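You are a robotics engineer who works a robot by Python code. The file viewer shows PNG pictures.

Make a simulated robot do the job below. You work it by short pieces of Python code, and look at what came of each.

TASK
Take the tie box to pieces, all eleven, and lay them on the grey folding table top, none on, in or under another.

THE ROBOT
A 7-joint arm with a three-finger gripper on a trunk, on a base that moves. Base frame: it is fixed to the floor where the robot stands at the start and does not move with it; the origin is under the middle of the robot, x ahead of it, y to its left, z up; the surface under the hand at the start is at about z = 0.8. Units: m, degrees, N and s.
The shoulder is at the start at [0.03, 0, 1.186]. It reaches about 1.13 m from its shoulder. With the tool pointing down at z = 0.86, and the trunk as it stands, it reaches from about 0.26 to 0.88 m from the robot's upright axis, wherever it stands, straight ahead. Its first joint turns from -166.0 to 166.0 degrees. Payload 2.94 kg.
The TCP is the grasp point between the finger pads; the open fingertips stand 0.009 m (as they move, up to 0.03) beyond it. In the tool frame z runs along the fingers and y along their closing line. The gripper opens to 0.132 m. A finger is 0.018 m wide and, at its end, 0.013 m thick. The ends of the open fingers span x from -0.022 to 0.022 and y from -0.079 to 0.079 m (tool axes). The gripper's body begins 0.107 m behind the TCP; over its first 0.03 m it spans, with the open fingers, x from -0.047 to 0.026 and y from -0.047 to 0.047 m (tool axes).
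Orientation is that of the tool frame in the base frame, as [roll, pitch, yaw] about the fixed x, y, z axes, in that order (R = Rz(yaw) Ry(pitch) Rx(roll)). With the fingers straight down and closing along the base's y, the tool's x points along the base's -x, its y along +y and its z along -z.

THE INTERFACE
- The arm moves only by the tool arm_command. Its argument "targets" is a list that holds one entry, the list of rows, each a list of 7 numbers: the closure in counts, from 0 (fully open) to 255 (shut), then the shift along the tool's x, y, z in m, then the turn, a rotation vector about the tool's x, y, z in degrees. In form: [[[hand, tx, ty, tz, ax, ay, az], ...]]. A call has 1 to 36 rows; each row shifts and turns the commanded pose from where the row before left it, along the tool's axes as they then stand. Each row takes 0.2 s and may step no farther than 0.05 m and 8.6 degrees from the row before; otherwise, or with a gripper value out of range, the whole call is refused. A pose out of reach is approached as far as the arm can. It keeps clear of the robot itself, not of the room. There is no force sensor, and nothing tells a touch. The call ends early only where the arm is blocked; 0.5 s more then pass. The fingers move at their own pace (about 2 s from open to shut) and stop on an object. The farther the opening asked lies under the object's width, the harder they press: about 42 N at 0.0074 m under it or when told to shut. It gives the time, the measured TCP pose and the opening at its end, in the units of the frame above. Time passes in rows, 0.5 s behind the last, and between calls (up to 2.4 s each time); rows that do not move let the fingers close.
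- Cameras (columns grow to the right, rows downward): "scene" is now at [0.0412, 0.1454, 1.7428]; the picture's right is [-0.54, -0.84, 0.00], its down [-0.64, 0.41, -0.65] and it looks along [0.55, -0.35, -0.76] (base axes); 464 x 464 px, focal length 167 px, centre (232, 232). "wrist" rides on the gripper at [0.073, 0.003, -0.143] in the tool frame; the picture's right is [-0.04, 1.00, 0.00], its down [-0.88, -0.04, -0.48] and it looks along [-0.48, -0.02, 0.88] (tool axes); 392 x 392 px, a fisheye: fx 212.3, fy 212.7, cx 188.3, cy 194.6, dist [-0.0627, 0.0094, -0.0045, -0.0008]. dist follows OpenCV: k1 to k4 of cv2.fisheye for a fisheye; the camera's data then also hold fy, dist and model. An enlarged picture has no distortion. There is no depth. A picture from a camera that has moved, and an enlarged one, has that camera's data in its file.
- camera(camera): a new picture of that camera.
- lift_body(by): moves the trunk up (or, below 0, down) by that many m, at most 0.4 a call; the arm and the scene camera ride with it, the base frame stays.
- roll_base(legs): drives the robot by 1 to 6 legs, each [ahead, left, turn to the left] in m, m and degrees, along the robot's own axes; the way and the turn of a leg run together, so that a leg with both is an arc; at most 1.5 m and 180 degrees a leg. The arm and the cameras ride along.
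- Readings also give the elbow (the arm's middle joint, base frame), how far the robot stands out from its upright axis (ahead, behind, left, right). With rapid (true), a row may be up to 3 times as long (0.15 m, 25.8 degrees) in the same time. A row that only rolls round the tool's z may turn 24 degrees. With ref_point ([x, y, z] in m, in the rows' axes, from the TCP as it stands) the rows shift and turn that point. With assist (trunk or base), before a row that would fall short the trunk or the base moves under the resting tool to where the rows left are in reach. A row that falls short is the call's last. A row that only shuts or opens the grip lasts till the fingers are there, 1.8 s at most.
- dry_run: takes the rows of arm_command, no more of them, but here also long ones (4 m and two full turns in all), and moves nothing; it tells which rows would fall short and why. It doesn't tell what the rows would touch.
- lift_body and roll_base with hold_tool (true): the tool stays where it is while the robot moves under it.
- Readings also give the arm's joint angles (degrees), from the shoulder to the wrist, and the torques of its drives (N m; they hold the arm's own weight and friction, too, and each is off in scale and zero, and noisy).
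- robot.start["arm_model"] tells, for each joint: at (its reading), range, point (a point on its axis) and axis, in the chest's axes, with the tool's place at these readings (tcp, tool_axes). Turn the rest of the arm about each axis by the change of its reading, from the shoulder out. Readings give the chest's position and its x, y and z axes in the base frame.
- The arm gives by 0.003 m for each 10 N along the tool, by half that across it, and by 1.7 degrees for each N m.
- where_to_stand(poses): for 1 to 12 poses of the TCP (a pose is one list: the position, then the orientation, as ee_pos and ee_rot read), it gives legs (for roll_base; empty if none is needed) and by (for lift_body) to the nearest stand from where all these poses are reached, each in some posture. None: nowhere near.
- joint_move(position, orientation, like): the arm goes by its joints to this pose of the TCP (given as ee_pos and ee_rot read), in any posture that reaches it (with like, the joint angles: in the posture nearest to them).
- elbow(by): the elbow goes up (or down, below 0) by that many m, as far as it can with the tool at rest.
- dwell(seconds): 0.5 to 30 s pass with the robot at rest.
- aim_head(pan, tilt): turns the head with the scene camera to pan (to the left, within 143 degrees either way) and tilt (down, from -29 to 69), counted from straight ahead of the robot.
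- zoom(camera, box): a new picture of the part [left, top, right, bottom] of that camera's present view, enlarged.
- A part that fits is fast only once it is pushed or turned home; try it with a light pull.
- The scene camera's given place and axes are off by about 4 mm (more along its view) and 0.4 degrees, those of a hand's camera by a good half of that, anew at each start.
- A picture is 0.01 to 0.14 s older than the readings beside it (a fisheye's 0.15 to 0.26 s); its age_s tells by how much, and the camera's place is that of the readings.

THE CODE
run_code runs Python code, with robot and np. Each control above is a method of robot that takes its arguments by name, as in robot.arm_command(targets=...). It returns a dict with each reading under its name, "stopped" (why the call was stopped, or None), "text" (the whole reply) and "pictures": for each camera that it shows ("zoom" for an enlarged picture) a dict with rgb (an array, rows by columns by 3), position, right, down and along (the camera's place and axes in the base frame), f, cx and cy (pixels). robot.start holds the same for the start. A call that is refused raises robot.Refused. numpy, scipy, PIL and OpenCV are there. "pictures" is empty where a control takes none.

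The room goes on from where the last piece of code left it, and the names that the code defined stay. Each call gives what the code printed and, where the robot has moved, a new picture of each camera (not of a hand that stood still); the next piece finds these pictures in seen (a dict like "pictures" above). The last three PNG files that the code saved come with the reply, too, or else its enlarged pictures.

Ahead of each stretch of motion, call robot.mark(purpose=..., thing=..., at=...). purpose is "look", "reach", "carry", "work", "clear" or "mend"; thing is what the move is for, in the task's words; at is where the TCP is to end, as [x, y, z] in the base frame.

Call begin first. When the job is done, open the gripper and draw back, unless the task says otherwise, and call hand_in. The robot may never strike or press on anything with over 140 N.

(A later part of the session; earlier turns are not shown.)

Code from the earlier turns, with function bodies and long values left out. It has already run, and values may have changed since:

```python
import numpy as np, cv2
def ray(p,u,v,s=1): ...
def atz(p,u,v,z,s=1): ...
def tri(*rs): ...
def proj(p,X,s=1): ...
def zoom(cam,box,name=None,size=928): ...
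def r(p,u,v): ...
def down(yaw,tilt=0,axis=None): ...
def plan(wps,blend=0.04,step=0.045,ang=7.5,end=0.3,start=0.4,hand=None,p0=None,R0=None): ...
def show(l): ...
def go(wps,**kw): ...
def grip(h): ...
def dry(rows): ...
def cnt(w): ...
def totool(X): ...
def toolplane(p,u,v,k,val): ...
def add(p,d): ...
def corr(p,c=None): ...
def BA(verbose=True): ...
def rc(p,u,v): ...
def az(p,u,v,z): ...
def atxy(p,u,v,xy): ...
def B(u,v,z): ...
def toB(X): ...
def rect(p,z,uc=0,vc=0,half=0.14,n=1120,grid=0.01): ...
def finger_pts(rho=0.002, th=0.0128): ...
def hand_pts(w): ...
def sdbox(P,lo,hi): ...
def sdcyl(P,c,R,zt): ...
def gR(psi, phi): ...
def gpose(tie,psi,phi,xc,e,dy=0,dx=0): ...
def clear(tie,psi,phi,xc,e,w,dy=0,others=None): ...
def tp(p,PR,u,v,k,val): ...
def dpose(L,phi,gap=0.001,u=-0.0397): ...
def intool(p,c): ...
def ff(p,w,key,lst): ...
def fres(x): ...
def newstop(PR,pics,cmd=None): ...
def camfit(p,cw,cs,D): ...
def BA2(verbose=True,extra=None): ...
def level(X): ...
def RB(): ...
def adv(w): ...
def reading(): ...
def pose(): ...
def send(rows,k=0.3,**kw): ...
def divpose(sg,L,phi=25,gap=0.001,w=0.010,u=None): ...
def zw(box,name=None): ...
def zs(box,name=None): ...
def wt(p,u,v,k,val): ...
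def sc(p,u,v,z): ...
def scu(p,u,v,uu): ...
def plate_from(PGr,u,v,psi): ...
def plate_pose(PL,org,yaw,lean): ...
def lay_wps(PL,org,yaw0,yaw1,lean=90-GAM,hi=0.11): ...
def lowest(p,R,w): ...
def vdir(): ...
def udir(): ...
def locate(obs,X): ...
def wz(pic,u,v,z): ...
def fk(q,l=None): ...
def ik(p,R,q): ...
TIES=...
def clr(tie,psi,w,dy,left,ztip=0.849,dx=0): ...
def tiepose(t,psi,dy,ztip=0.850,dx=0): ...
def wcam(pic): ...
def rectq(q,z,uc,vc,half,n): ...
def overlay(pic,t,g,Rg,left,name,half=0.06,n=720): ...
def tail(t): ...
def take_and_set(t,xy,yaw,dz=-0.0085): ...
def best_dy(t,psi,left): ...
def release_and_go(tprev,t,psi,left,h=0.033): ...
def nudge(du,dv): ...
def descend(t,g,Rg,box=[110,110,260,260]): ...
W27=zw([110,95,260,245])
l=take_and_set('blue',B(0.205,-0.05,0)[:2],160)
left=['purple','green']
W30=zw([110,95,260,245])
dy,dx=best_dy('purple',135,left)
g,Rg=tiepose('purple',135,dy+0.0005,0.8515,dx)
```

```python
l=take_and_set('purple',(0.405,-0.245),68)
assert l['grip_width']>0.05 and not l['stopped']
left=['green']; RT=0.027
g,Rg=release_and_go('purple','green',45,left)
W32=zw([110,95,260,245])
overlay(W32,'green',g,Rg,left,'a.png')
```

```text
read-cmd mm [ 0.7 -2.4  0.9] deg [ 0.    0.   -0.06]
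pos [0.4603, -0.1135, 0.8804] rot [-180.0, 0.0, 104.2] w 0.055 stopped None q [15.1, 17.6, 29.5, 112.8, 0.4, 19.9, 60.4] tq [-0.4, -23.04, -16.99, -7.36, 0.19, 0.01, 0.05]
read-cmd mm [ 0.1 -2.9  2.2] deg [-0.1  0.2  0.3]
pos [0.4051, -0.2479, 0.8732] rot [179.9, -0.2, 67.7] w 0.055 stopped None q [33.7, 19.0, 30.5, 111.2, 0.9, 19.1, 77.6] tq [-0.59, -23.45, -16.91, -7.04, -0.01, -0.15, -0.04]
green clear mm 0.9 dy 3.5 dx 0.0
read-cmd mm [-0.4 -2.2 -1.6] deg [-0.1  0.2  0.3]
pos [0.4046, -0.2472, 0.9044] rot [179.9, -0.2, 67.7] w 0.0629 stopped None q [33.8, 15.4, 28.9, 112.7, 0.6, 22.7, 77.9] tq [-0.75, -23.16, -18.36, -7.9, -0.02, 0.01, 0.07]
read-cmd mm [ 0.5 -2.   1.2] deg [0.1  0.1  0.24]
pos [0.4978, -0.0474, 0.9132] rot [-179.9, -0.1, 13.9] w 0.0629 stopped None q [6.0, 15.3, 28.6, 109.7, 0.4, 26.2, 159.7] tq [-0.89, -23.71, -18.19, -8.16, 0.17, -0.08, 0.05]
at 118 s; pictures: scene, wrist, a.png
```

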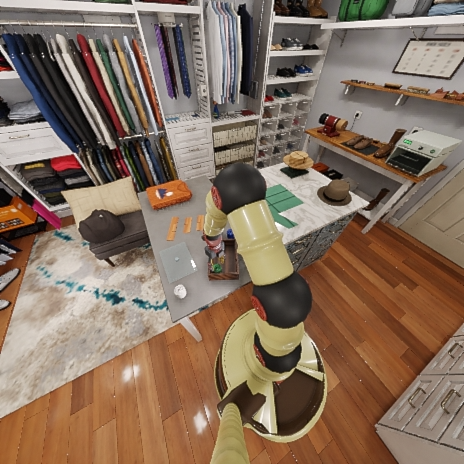

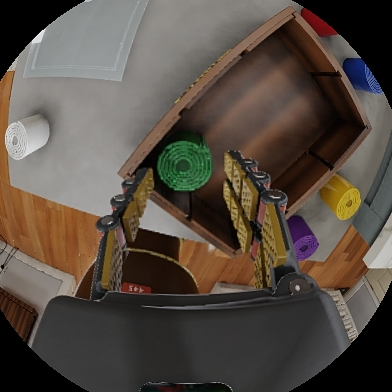

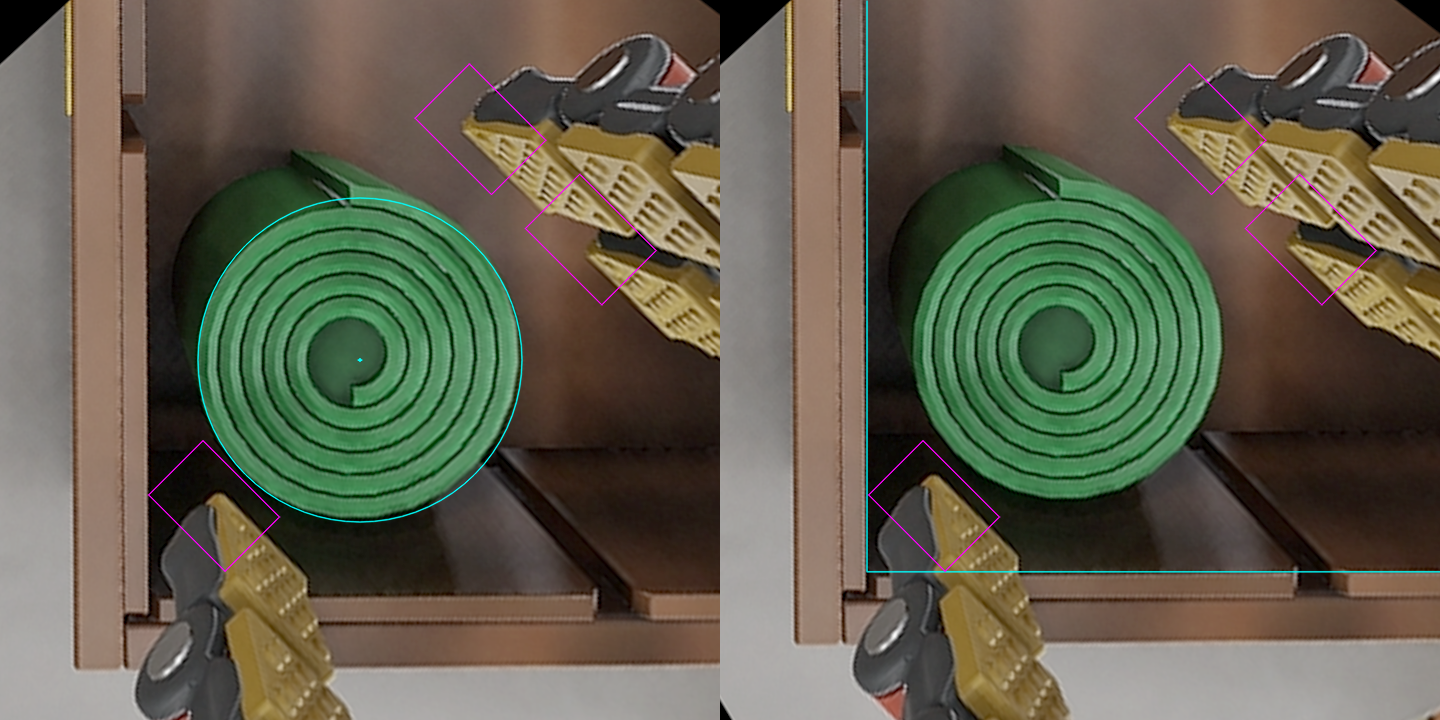

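```python
nudge(-0.0001,0.0004)
g=g+[0,0,0.0005]
W33=descend('green',g,Rg)
```

```text
read-cmd mm [-0.6 -1.  -0.5] deg [0.1  0.1  0.24]
pos [0.4967, -0.0464, 0.879] rot [-179.9, -0.1, 13.9] w 0.0629 stopped None q [5.8, 18.4, 30.4, 108.4, 0.4, 22.6, 159.8] tq [-0.84, -25.34, -18.49, -7.32, 0.01, -0.09, 0.05]
at 119 s; pictures: scene, wrist, a.png
```

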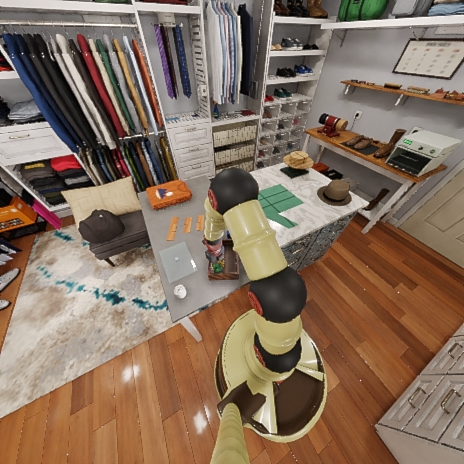

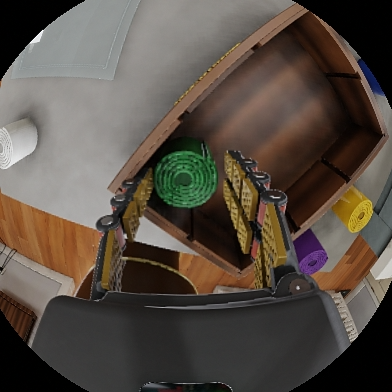

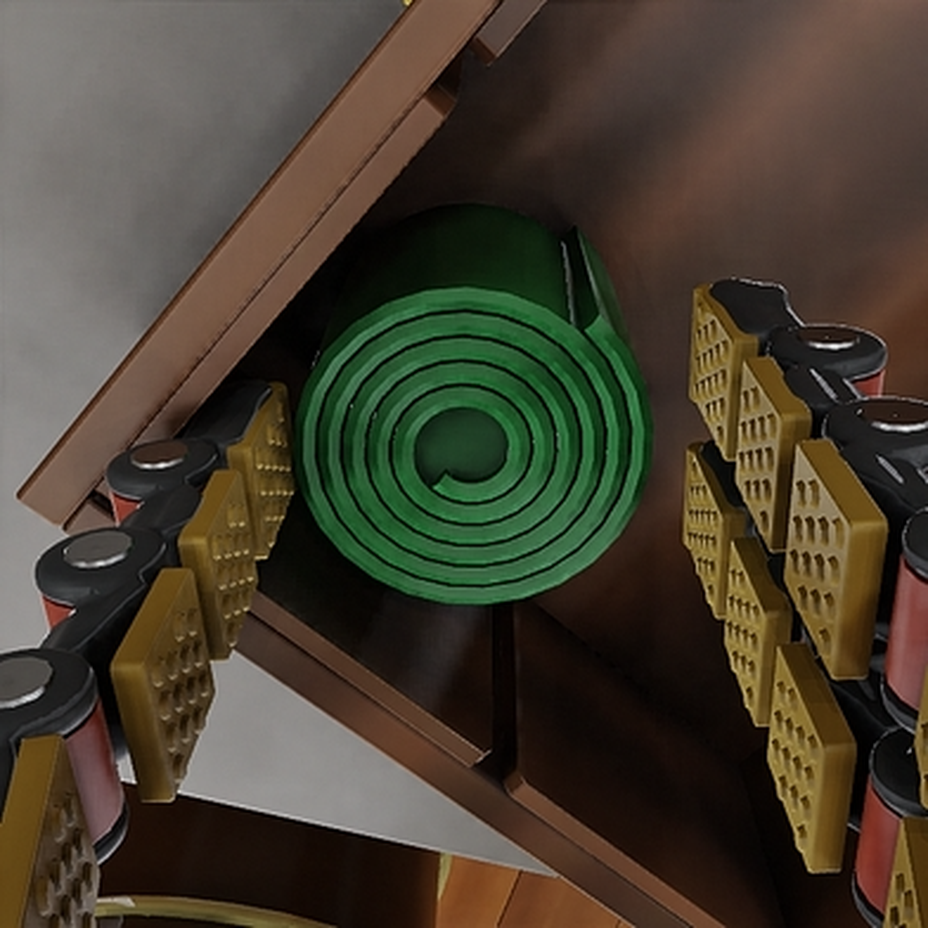

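```python
l=take_and_set('green',(0.437,0.108),55)
assert l['grip_width']>0.05 and not l['stopped']
p,R=pose(); e=np.array([0.40,0.10,1.09])
robot.mark(purpose='clear',thing='green tie',at=list(e))
send([[float(cnt(0.066)),0,0,0,0,0,0]]+plan([(p+[0,0,0.05],R,cnt(0.066),0.035),(e,down(100),0)],blend=0.02,start=0.5))
S20=zs([145,195,285,335],'a.png')
W34=zw([0,0,392,392],'b.png')
```

```text
read-cmd mm [-0.1 -1.3 -0.5] deg [0.1  0.   0.24]
pos [0.4972, -0.0467, 0.879] rot [-179.9, 0.0, 13.9] w 0.0552 stopped None q [5.9, 18.5, 30.4, 108.2, 0.5, 22.7, 159.7] tq [-0.3, -24.95, -17.74, -7.89, 0.03, 0.06, 0.09]
read-cmd mm [-0.1 -0.5 -0.4] deg [ 0.  -0.1  0. ]
pos [0.4369, 0.1075, 0.8706] rot [-180.0, 0.1, 55.0] w 0.0552 stopped None q [-14.7, 13.9, 34.3, 113.6, 0.0, 17.9, 139.7] tq [-0.28, -21.48, -17.09, -6.06, -0.27, 0.08, 0.16]
read-cmd mm [ 0.  -0.1 -0.6] deg [-0.3 -0.2 -0.1]
pos [0.4, 0.0999, 1.0894] rot [179.7, 0.2, 100.1] w 0.1318 stopped None q [-15.0, -8.5, 21.0, 122.3, -0.2, 45.0, 95.1] tq [-0.7, -14.8, -16.21, -12.13, 0.14, -0.05, 0.01]
at 127 s; pictures: scene, wrist, a.png, b.png
```

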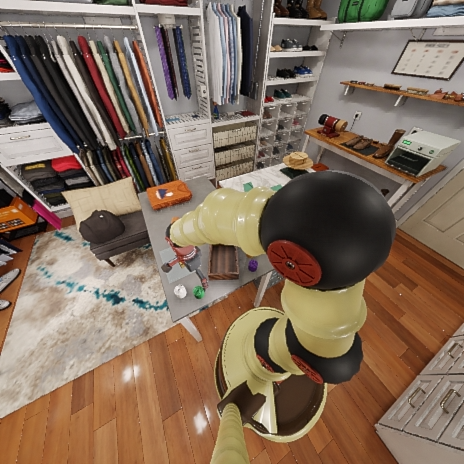

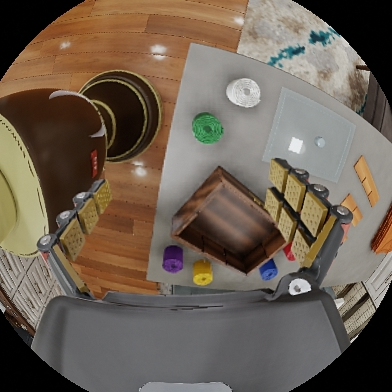

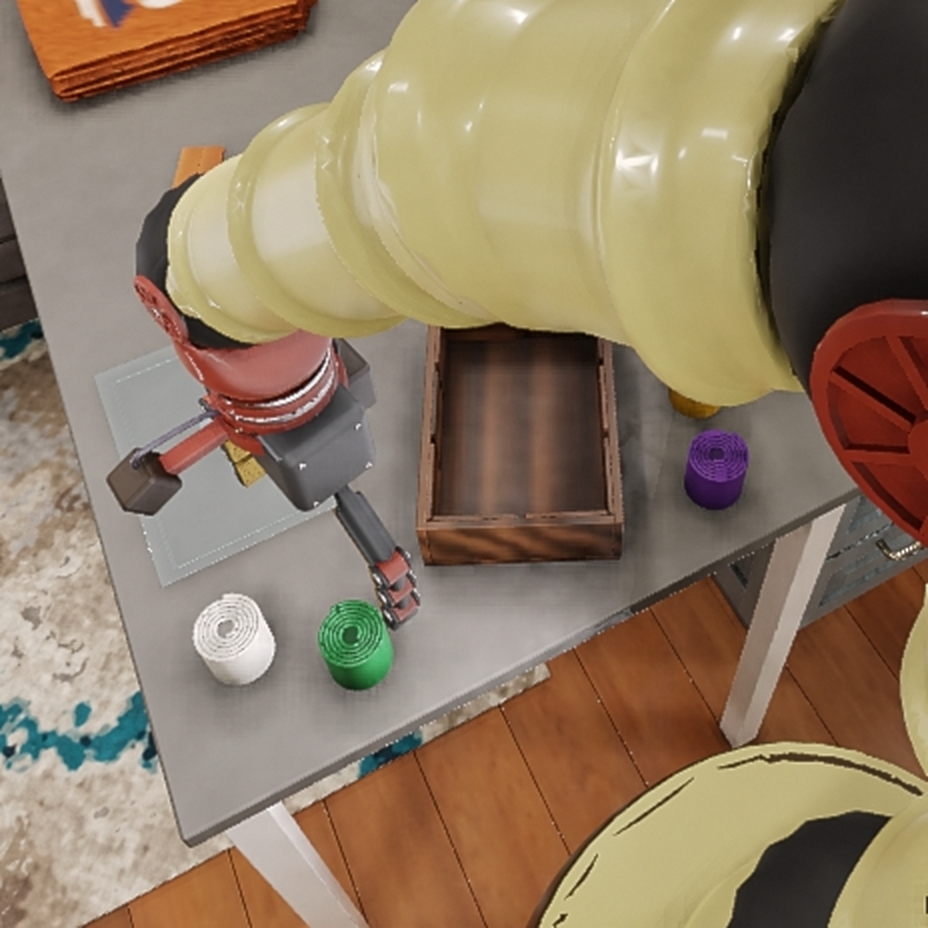

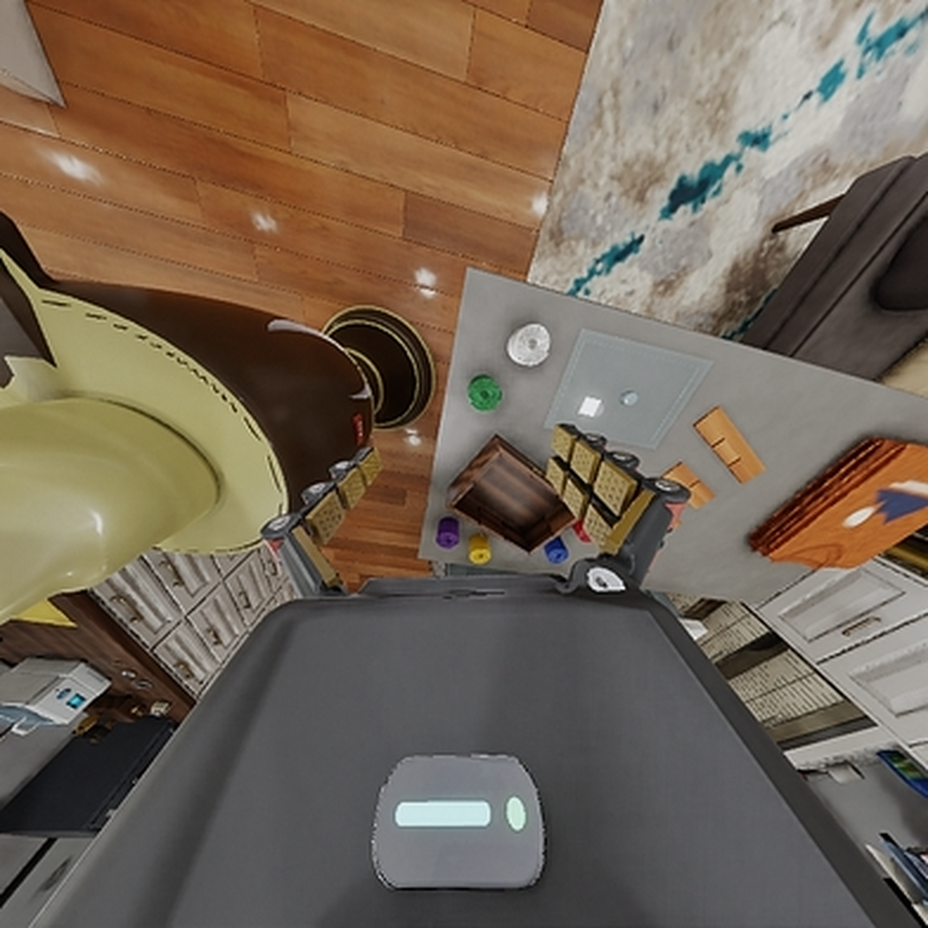

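Request:
hand_in()

```text
Handed in.
```

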